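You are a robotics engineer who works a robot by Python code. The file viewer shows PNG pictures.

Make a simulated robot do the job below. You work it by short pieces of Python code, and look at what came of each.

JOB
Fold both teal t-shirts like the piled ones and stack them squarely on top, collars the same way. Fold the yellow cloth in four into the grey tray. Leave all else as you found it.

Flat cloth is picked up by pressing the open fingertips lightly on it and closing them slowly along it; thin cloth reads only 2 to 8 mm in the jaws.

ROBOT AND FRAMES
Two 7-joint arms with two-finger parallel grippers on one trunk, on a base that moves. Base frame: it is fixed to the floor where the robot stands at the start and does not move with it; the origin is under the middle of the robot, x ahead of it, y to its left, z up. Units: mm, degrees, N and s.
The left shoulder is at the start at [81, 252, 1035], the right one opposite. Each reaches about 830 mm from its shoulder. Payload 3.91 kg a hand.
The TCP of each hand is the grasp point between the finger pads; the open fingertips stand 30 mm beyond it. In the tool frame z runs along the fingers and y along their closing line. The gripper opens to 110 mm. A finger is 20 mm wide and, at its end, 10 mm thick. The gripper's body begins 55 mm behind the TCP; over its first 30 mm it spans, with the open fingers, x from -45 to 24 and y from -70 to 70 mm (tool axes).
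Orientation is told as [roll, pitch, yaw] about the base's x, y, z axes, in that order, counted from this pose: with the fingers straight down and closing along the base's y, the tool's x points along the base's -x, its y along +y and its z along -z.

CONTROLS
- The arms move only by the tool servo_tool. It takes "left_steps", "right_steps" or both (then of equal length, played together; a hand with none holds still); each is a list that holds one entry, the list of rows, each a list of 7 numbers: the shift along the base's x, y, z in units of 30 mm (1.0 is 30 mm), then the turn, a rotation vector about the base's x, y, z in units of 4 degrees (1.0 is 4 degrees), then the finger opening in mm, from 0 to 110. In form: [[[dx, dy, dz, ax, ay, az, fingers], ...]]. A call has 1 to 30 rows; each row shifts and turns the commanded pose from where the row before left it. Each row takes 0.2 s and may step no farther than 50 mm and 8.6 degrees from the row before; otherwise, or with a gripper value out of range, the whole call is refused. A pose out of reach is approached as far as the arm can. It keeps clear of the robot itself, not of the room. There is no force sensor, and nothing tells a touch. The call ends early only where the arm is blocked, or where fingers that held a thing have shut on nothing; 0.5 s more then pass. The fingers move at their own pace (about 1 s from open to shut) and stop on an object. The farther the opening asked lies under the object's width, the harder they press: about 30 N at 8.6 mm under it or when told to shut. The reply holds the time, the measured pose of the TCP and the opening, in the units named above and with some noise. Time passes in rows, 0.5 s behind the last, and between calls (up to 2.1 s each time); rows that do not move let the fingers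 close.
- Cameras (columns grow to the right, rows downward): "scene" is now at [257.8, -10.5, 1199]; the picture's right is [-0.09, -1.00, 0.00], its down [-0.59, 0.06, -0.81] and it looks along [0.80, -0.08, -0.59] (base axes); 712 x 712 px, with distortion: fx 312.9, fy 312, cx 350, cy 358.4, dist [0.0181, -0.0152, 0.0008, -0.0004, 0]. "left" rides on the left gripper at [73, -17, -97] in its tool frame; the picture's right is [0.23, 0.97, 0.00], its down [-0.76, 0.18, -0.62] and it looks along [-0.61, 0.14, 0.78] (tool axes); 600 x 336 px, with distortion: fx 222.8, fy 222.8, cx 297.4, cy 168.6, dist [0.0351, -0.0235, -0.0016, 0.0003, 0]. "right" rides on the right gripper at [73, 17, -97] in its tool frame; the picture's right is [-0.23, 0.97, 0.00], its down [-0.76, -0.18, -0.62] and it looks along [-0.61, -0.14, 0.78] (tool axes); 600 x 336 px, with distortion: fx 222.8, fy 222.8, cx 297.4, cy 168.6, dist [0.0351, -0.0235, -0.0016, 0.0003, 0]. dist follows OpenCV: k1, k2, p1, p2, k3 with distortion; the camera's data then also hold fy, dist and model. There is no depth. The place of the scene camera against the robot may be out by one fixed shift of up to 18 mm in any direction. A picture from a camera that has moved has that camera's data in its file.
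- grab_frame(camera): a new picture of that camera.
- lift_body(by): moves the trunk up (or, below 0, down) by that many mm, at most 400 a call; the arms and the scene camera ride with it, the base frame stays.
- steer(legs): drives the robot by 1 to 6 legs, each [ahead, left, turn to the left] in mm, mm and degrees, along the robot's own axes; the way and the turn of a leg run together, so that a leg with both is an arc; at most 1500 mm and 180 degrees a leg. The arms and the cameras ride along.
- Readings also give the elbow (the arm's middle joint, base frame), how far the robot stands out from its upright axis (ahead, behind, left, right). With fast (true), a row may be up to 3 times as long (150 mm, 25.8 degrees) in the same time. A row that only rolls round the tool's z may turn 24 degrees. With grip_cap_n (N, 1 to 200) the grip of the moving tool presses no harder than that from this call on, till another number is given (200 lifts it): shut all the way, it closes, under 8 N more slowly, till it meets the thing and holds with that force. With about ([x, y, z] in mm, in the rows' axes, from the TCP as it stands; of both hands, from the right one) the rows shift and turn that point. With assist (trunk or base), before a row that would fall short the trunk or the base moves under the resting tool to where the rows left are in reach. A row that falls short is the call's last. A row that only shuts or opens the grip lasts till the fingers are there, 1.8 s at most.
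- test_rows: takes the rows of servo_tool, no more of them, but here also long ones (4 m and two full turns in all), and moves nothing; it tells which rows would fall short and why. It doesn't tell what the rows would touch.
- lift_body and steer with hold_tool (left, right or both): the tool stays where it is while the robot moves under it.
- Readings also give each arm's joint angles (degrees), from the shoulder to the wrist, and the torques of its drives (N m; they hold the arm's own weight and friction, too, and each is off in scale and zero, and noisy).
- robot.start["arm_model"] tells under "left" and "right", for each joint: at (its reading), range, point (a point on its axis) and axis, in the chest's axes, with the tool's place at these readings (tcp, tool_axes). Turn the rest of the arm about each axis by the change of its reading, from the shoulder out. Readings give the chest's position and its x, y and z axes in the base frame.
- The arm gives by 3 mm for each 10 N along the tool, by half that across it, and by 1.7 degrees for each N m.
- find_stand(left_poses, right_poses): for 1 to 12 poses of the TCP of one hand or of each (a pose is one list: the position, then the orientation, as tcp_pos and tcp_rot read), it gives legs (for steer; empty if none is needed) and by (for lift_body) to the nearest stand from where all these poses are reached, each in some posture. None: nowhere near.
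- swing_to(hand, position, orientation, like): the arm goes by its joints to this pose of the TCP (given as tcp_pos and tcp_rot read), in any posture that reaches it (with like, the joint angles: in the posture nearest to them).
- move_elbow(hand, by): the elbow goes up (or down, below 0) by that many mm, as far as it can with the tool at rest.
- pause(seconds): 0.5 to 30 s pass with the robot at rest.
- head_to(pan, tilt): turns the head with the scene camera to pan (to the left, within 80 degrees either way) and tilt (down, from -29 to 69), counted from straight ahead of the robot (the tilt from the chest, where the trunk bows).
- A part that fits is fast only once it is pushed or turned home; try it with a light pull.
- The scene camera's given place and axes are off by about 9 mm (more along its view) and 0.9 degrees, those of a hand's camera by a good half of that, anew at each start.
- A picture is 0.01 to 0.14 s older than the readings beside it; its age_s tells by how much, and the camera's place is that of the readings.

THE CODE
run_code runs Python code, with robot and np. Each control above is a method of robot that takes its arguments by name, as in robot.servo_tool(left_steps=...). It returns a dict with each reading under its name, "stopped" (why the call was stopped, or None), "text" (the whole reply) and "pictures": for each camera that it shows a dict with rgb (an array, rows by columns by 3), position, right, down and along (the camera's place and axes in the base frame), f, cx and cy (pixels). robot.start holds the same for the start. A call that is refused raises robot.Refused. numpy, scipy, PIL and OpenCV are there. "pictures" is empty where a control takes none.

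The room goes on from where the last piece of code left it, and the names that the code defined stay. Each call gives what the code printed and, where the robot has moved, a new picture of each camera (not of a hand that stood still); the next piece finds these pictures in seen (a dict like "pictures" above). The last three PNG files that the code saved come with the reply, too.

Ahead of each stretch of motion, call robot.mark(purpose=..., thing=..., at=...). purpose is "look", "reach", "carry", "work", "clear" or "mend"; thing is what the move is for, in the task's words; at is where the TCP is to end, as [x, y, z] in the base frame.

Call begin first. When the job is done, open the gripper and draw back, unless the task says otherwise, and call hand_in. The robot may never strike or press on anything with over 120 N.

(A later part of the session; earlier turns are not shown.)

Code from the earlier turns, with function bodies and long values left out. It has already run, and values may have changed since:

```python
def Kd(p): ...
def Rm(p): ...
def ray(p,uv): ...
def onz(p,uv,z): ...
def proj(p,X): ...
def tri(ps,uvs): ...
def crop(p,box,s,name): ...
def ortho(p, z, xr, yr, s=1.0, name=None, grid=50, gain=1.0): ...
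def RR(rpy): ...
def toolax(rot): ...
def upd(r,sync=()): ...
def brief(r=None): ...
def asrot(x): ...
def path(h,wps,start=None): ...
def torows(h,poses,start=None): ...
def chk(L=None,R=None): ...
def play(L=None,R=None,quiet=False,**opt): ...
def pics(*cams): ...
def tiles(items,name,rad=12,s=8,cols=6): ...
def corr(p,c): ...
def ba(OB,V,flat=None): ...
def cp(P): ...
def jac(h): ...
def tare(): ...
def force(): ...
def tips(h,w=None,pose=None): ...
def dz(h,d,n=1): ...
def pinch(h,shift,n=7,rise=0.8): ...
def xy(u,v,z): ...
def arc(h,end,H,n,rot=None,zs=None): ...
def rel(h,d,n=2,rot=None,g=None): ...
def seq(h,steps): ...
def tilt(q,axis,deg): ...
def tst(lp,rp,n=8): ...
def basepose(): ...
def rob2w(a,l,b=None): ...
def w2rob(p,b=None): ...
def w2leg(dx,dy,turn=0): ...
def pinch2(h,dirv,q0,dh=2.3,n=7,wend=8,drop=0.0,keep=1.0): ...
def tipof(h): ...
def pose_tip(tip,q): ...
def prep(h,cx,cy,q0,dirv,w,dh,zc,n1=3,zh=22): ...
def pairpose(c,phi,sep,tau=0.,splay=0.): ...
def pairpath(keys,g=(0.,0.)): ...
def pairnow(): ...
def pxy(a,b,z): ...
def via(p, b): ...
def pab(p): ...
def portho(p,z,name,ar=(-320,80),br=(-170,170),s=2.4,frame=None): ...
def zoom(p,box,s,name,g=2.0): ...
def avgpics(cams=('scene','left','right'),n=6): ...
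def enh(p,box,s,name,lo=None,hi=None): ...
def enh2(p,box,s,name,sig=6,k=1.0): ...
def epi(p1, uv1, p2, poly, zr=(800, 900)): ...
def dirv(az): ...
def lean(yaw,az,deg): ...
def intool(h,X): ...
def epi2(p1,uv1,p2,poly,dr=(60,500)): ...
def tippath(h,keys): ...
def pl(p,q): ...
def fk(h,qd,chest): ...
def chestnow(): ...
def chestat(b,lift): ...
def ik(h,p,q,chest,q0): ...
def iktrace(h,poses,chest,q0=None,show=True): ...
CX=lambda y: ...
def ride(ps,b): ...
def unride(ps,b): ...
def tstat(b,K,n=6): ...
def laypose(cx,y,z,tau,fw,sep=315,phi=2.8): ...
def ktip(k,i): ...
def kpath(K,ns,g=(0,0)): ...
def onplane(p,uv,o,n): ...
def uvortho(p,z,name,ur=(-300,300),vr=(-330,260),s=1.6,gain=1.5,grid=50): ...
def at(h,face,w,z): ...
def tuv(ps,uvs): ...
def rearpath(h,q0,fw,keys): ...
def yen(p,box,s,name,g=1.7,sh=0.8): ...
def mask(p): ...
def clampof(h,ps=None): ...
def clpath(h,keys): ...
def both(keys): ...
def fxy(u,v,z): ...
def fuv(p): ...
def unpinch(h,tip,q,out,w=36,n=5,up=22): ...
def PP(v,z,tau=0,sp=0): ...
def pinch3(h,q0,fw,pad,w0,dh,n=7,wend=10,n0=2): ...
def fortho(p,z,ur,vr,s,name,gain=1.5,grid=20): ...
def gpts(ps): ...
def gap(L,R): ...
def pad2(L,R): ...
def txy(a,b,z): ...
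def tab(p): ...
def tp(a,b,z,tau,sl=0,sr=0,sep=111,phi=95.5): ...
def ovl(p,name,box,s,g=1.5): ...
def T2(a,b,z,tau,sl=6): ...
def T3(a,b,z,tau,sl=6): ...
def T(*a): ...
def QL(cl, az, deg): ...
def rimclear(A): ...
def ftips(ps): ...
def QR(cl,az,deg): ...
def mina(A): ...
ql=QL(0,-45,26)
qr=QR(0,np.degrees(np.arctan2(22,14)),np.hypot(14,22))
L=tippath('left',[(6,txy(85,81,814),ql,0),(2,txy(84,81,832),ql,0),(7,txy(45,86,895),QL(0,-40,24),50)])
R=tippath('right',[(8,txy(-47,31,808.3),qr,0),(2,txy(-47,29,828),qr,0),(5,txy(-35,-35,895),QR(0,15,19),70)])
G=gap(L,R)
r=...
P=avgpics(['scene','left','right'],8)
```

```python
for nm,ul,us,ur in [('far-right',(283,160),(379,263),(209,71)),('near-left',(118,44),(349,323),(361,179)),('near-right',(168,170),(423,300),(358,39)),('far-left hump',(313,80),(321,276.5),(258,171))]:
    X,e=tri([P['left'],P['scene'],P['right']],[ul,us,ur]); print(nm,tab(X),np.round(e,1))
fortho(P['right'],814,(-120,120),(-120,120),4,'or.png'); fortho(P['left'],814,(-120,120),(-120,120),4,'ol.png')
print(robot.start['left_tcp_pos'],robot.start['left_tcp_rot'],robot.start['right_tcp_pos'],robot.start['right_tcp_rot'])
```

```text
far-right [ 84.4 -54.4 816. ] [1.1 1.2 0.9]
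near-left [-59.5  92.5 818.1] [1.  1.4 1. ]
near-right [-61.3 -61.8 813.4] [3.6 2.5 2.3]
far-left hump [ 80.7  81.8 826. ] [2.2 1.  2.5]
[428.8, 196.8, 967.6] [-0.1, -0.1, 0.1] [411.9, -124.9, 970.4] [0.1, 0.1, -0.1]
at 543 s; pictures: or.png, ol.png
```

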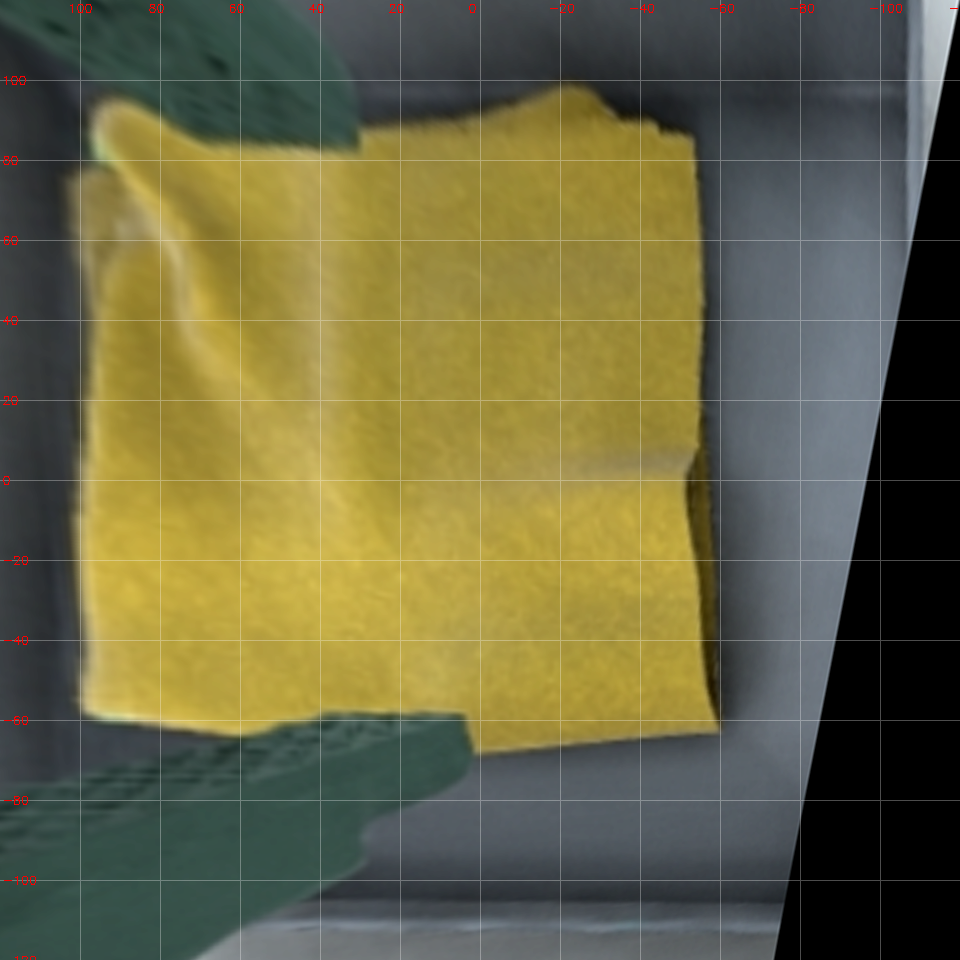

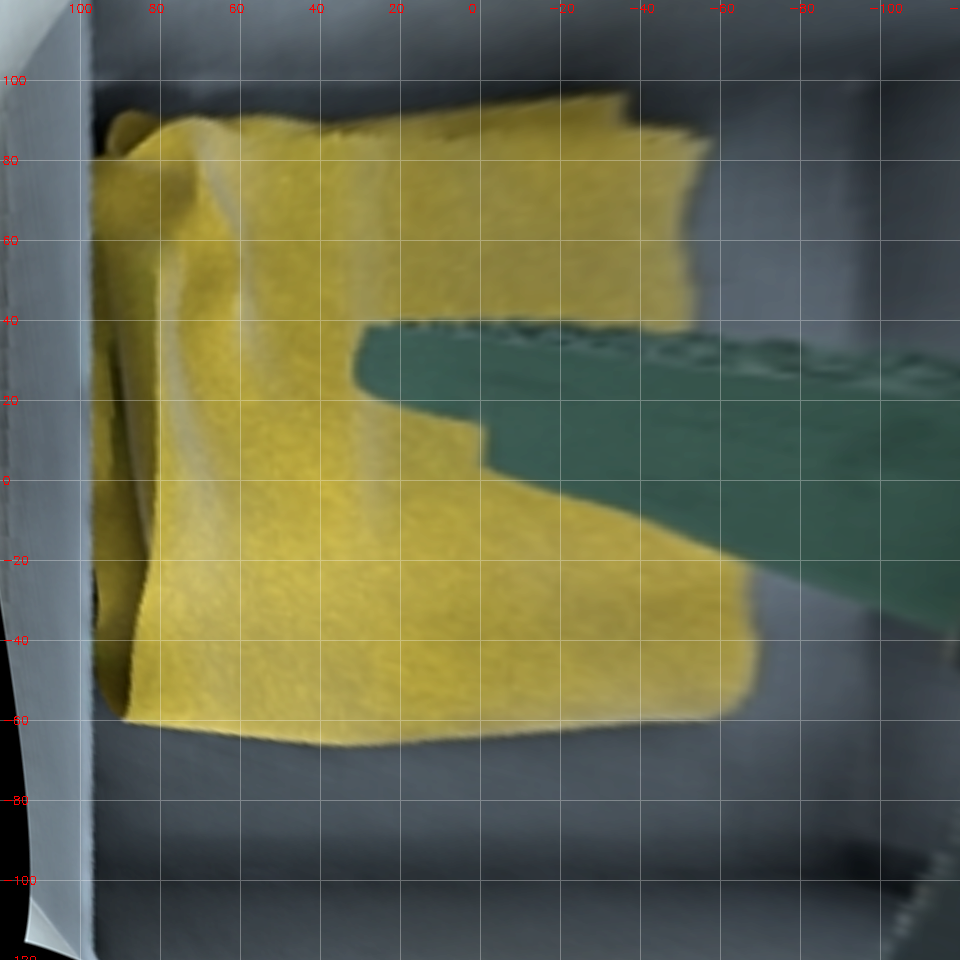

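```python
S=P['scene']
print([np.round(onz(S,[uv],800)[0]) for uv in [(484,215),(600,270),(670,312),(300,265)]])
L=tippath('left',[(3,txy(25,95,960),QL(0,-40,22),65),(7,np.array([850,-400,1030.]),QL(0,-40,10),80)])
R=tippath('right',[(3,txy(-40,-35,975),QR(0,10,22),80),(7,np.array([850,-670,1050.]),QR(0,0,14),80)])
chk(L,R); print(gap(L,R),mina(R),mina(L))
```

```text
[array([ 1215., -1087.,   800.]), array([  890., -1131.,   800.]), array([  738., -1125.,   800.]), array([1167., -548.,  800.])]
left 10 max step 46.5 max turn 1.72
right 10 max step 30.900000000000002 max turn 1.24
every row is in reach
[64, 67, 70, 74, 83, 97, 114, 136, 161, 189] -93.9 -17.2
at 543 s; pictures: scene
```

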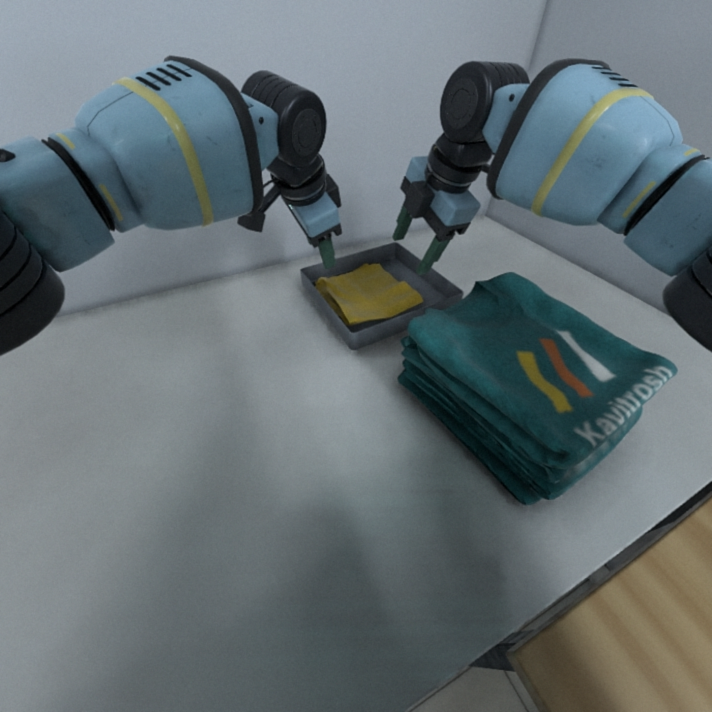

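```python
robot.mark(purpose='clear',thing='yellow cloth',at=[float(x) for x in R[-1][0]])
r=play(L,R)
P=avgpics(['scene','left','right'],8)
yen(P['scene'],(280,230,700,520),3,'s.png',g=1.6,sh=0.5); yen(P['right'],(0,0,600,336),2,'r.png',g=1.6,sh=0.5); yen(P['left'],(0,0,600,336),2,'l.png',g=1.6,sh=0.5)
```

```text
left [845.9, -397.1, 1059.0] [7.8, -6.6, -85.0] w 81.1 err [ 0.2 -0.1 -0.5] q [146.5, 32.2, -83.9, 96.8, 103.4, -99.3, 4.6] tq [16.31, -0.12, 7.98, -3.45, -0.08, -0.09, -0.18] el [796.0, -83.9, 1155.0]
right [842.5, -670.9, 1078.5] [-14.1, -0.2, 95.5] w 79.8 err [-0.3 -0.2 -0.6] q [140.1, 21.3, -75.7, 70.0, 92.5, -100.9, -67.2] tq [24.51, -1.93, 7.03, -0.55, -0.05, 0.22, 0.19] el [540.0, -789.3, 1134.0]
t 545.6 base [314.0, -320.5, -22.3] chest [373.9, -346.7, 1047.8] out [680.0, 320.0, 470.0, 420.0]
at 546 s; pictures: scene, right, left, s.png, r.png, l.png
```

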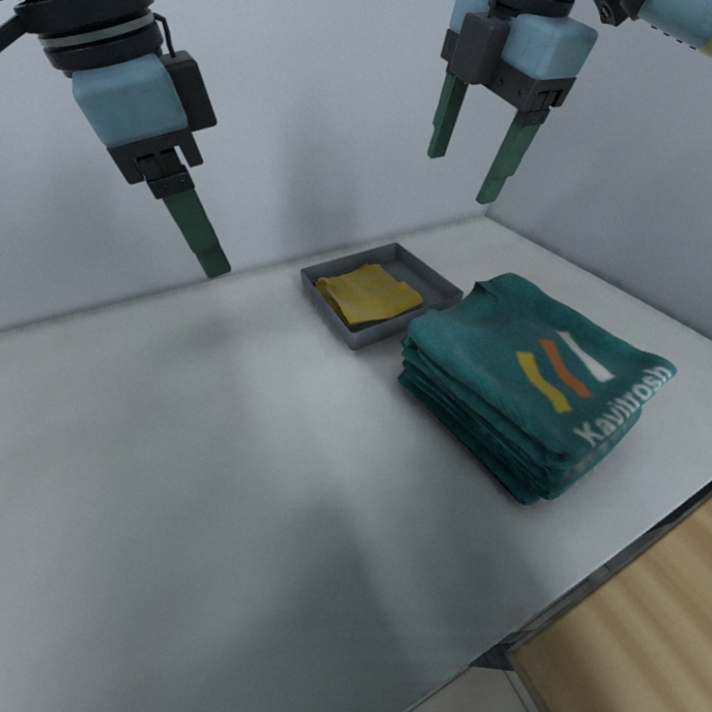

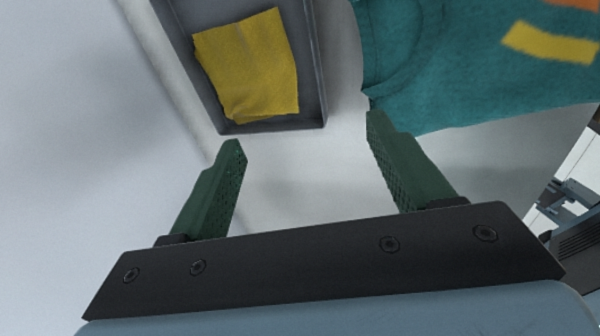

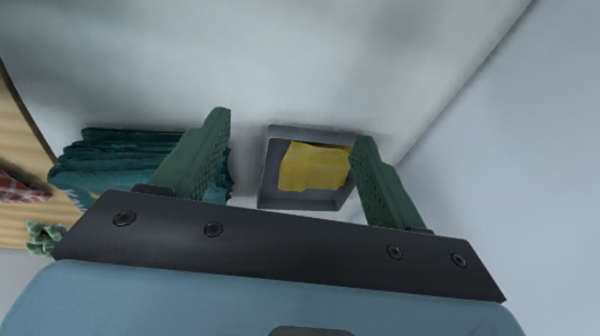

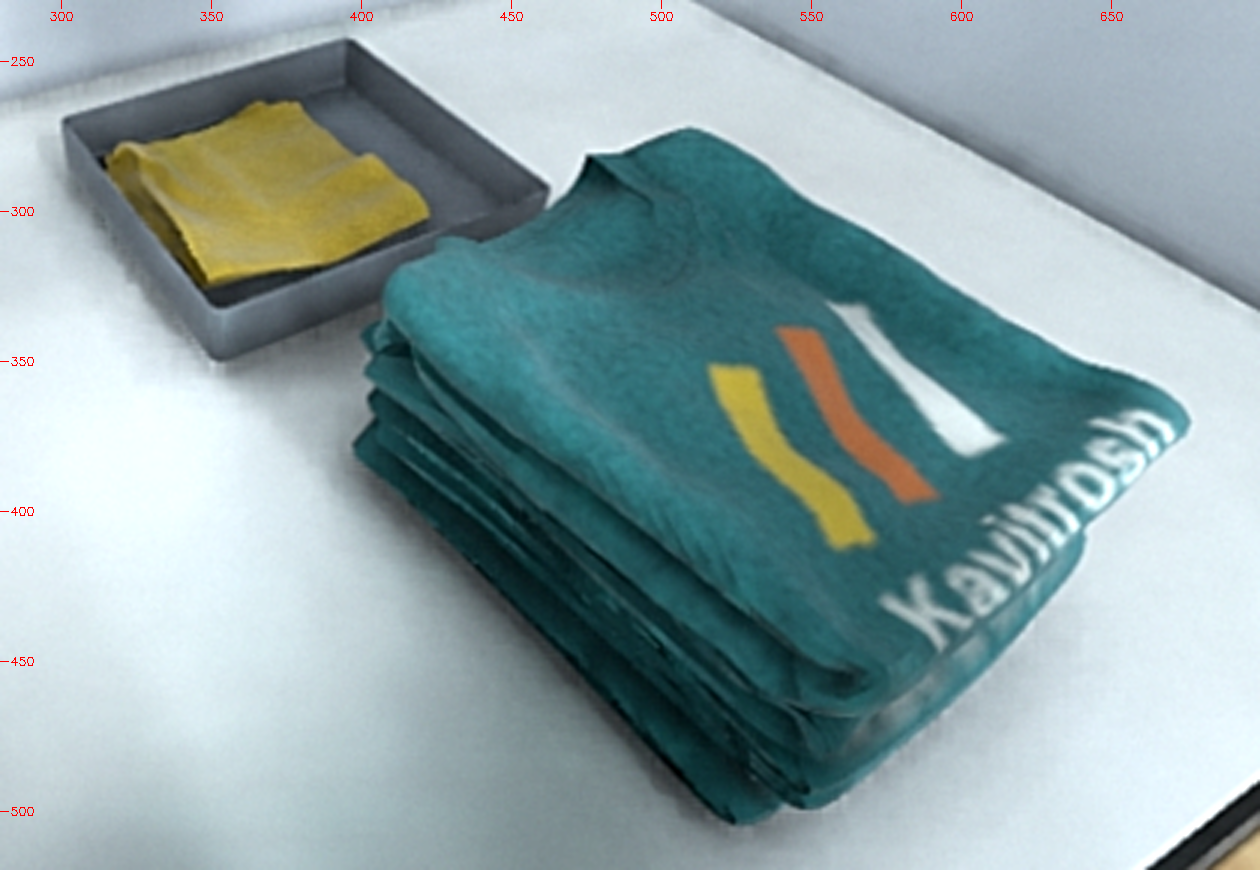

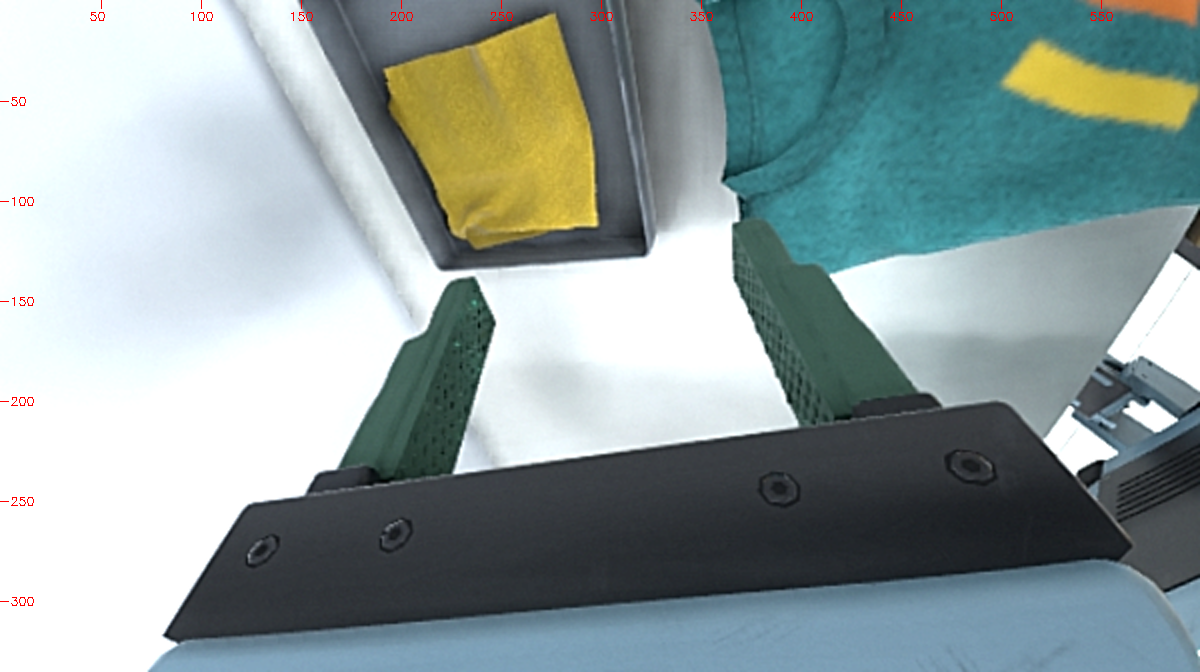

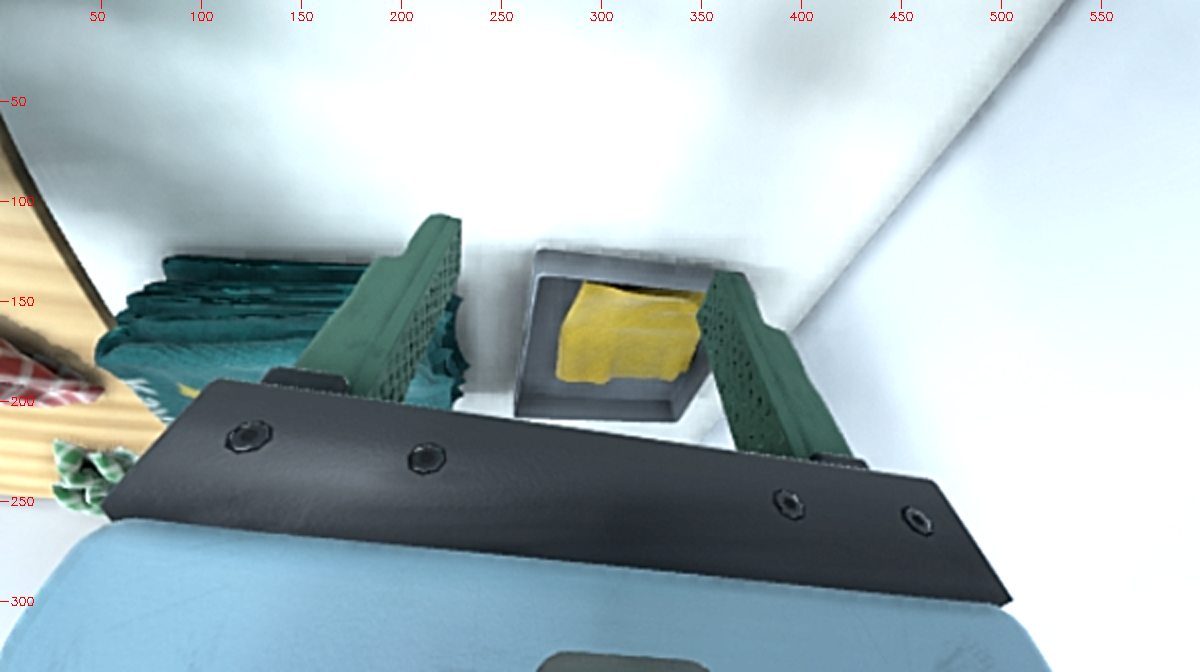

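Request:
hand_in()

```text
Handed in.
```

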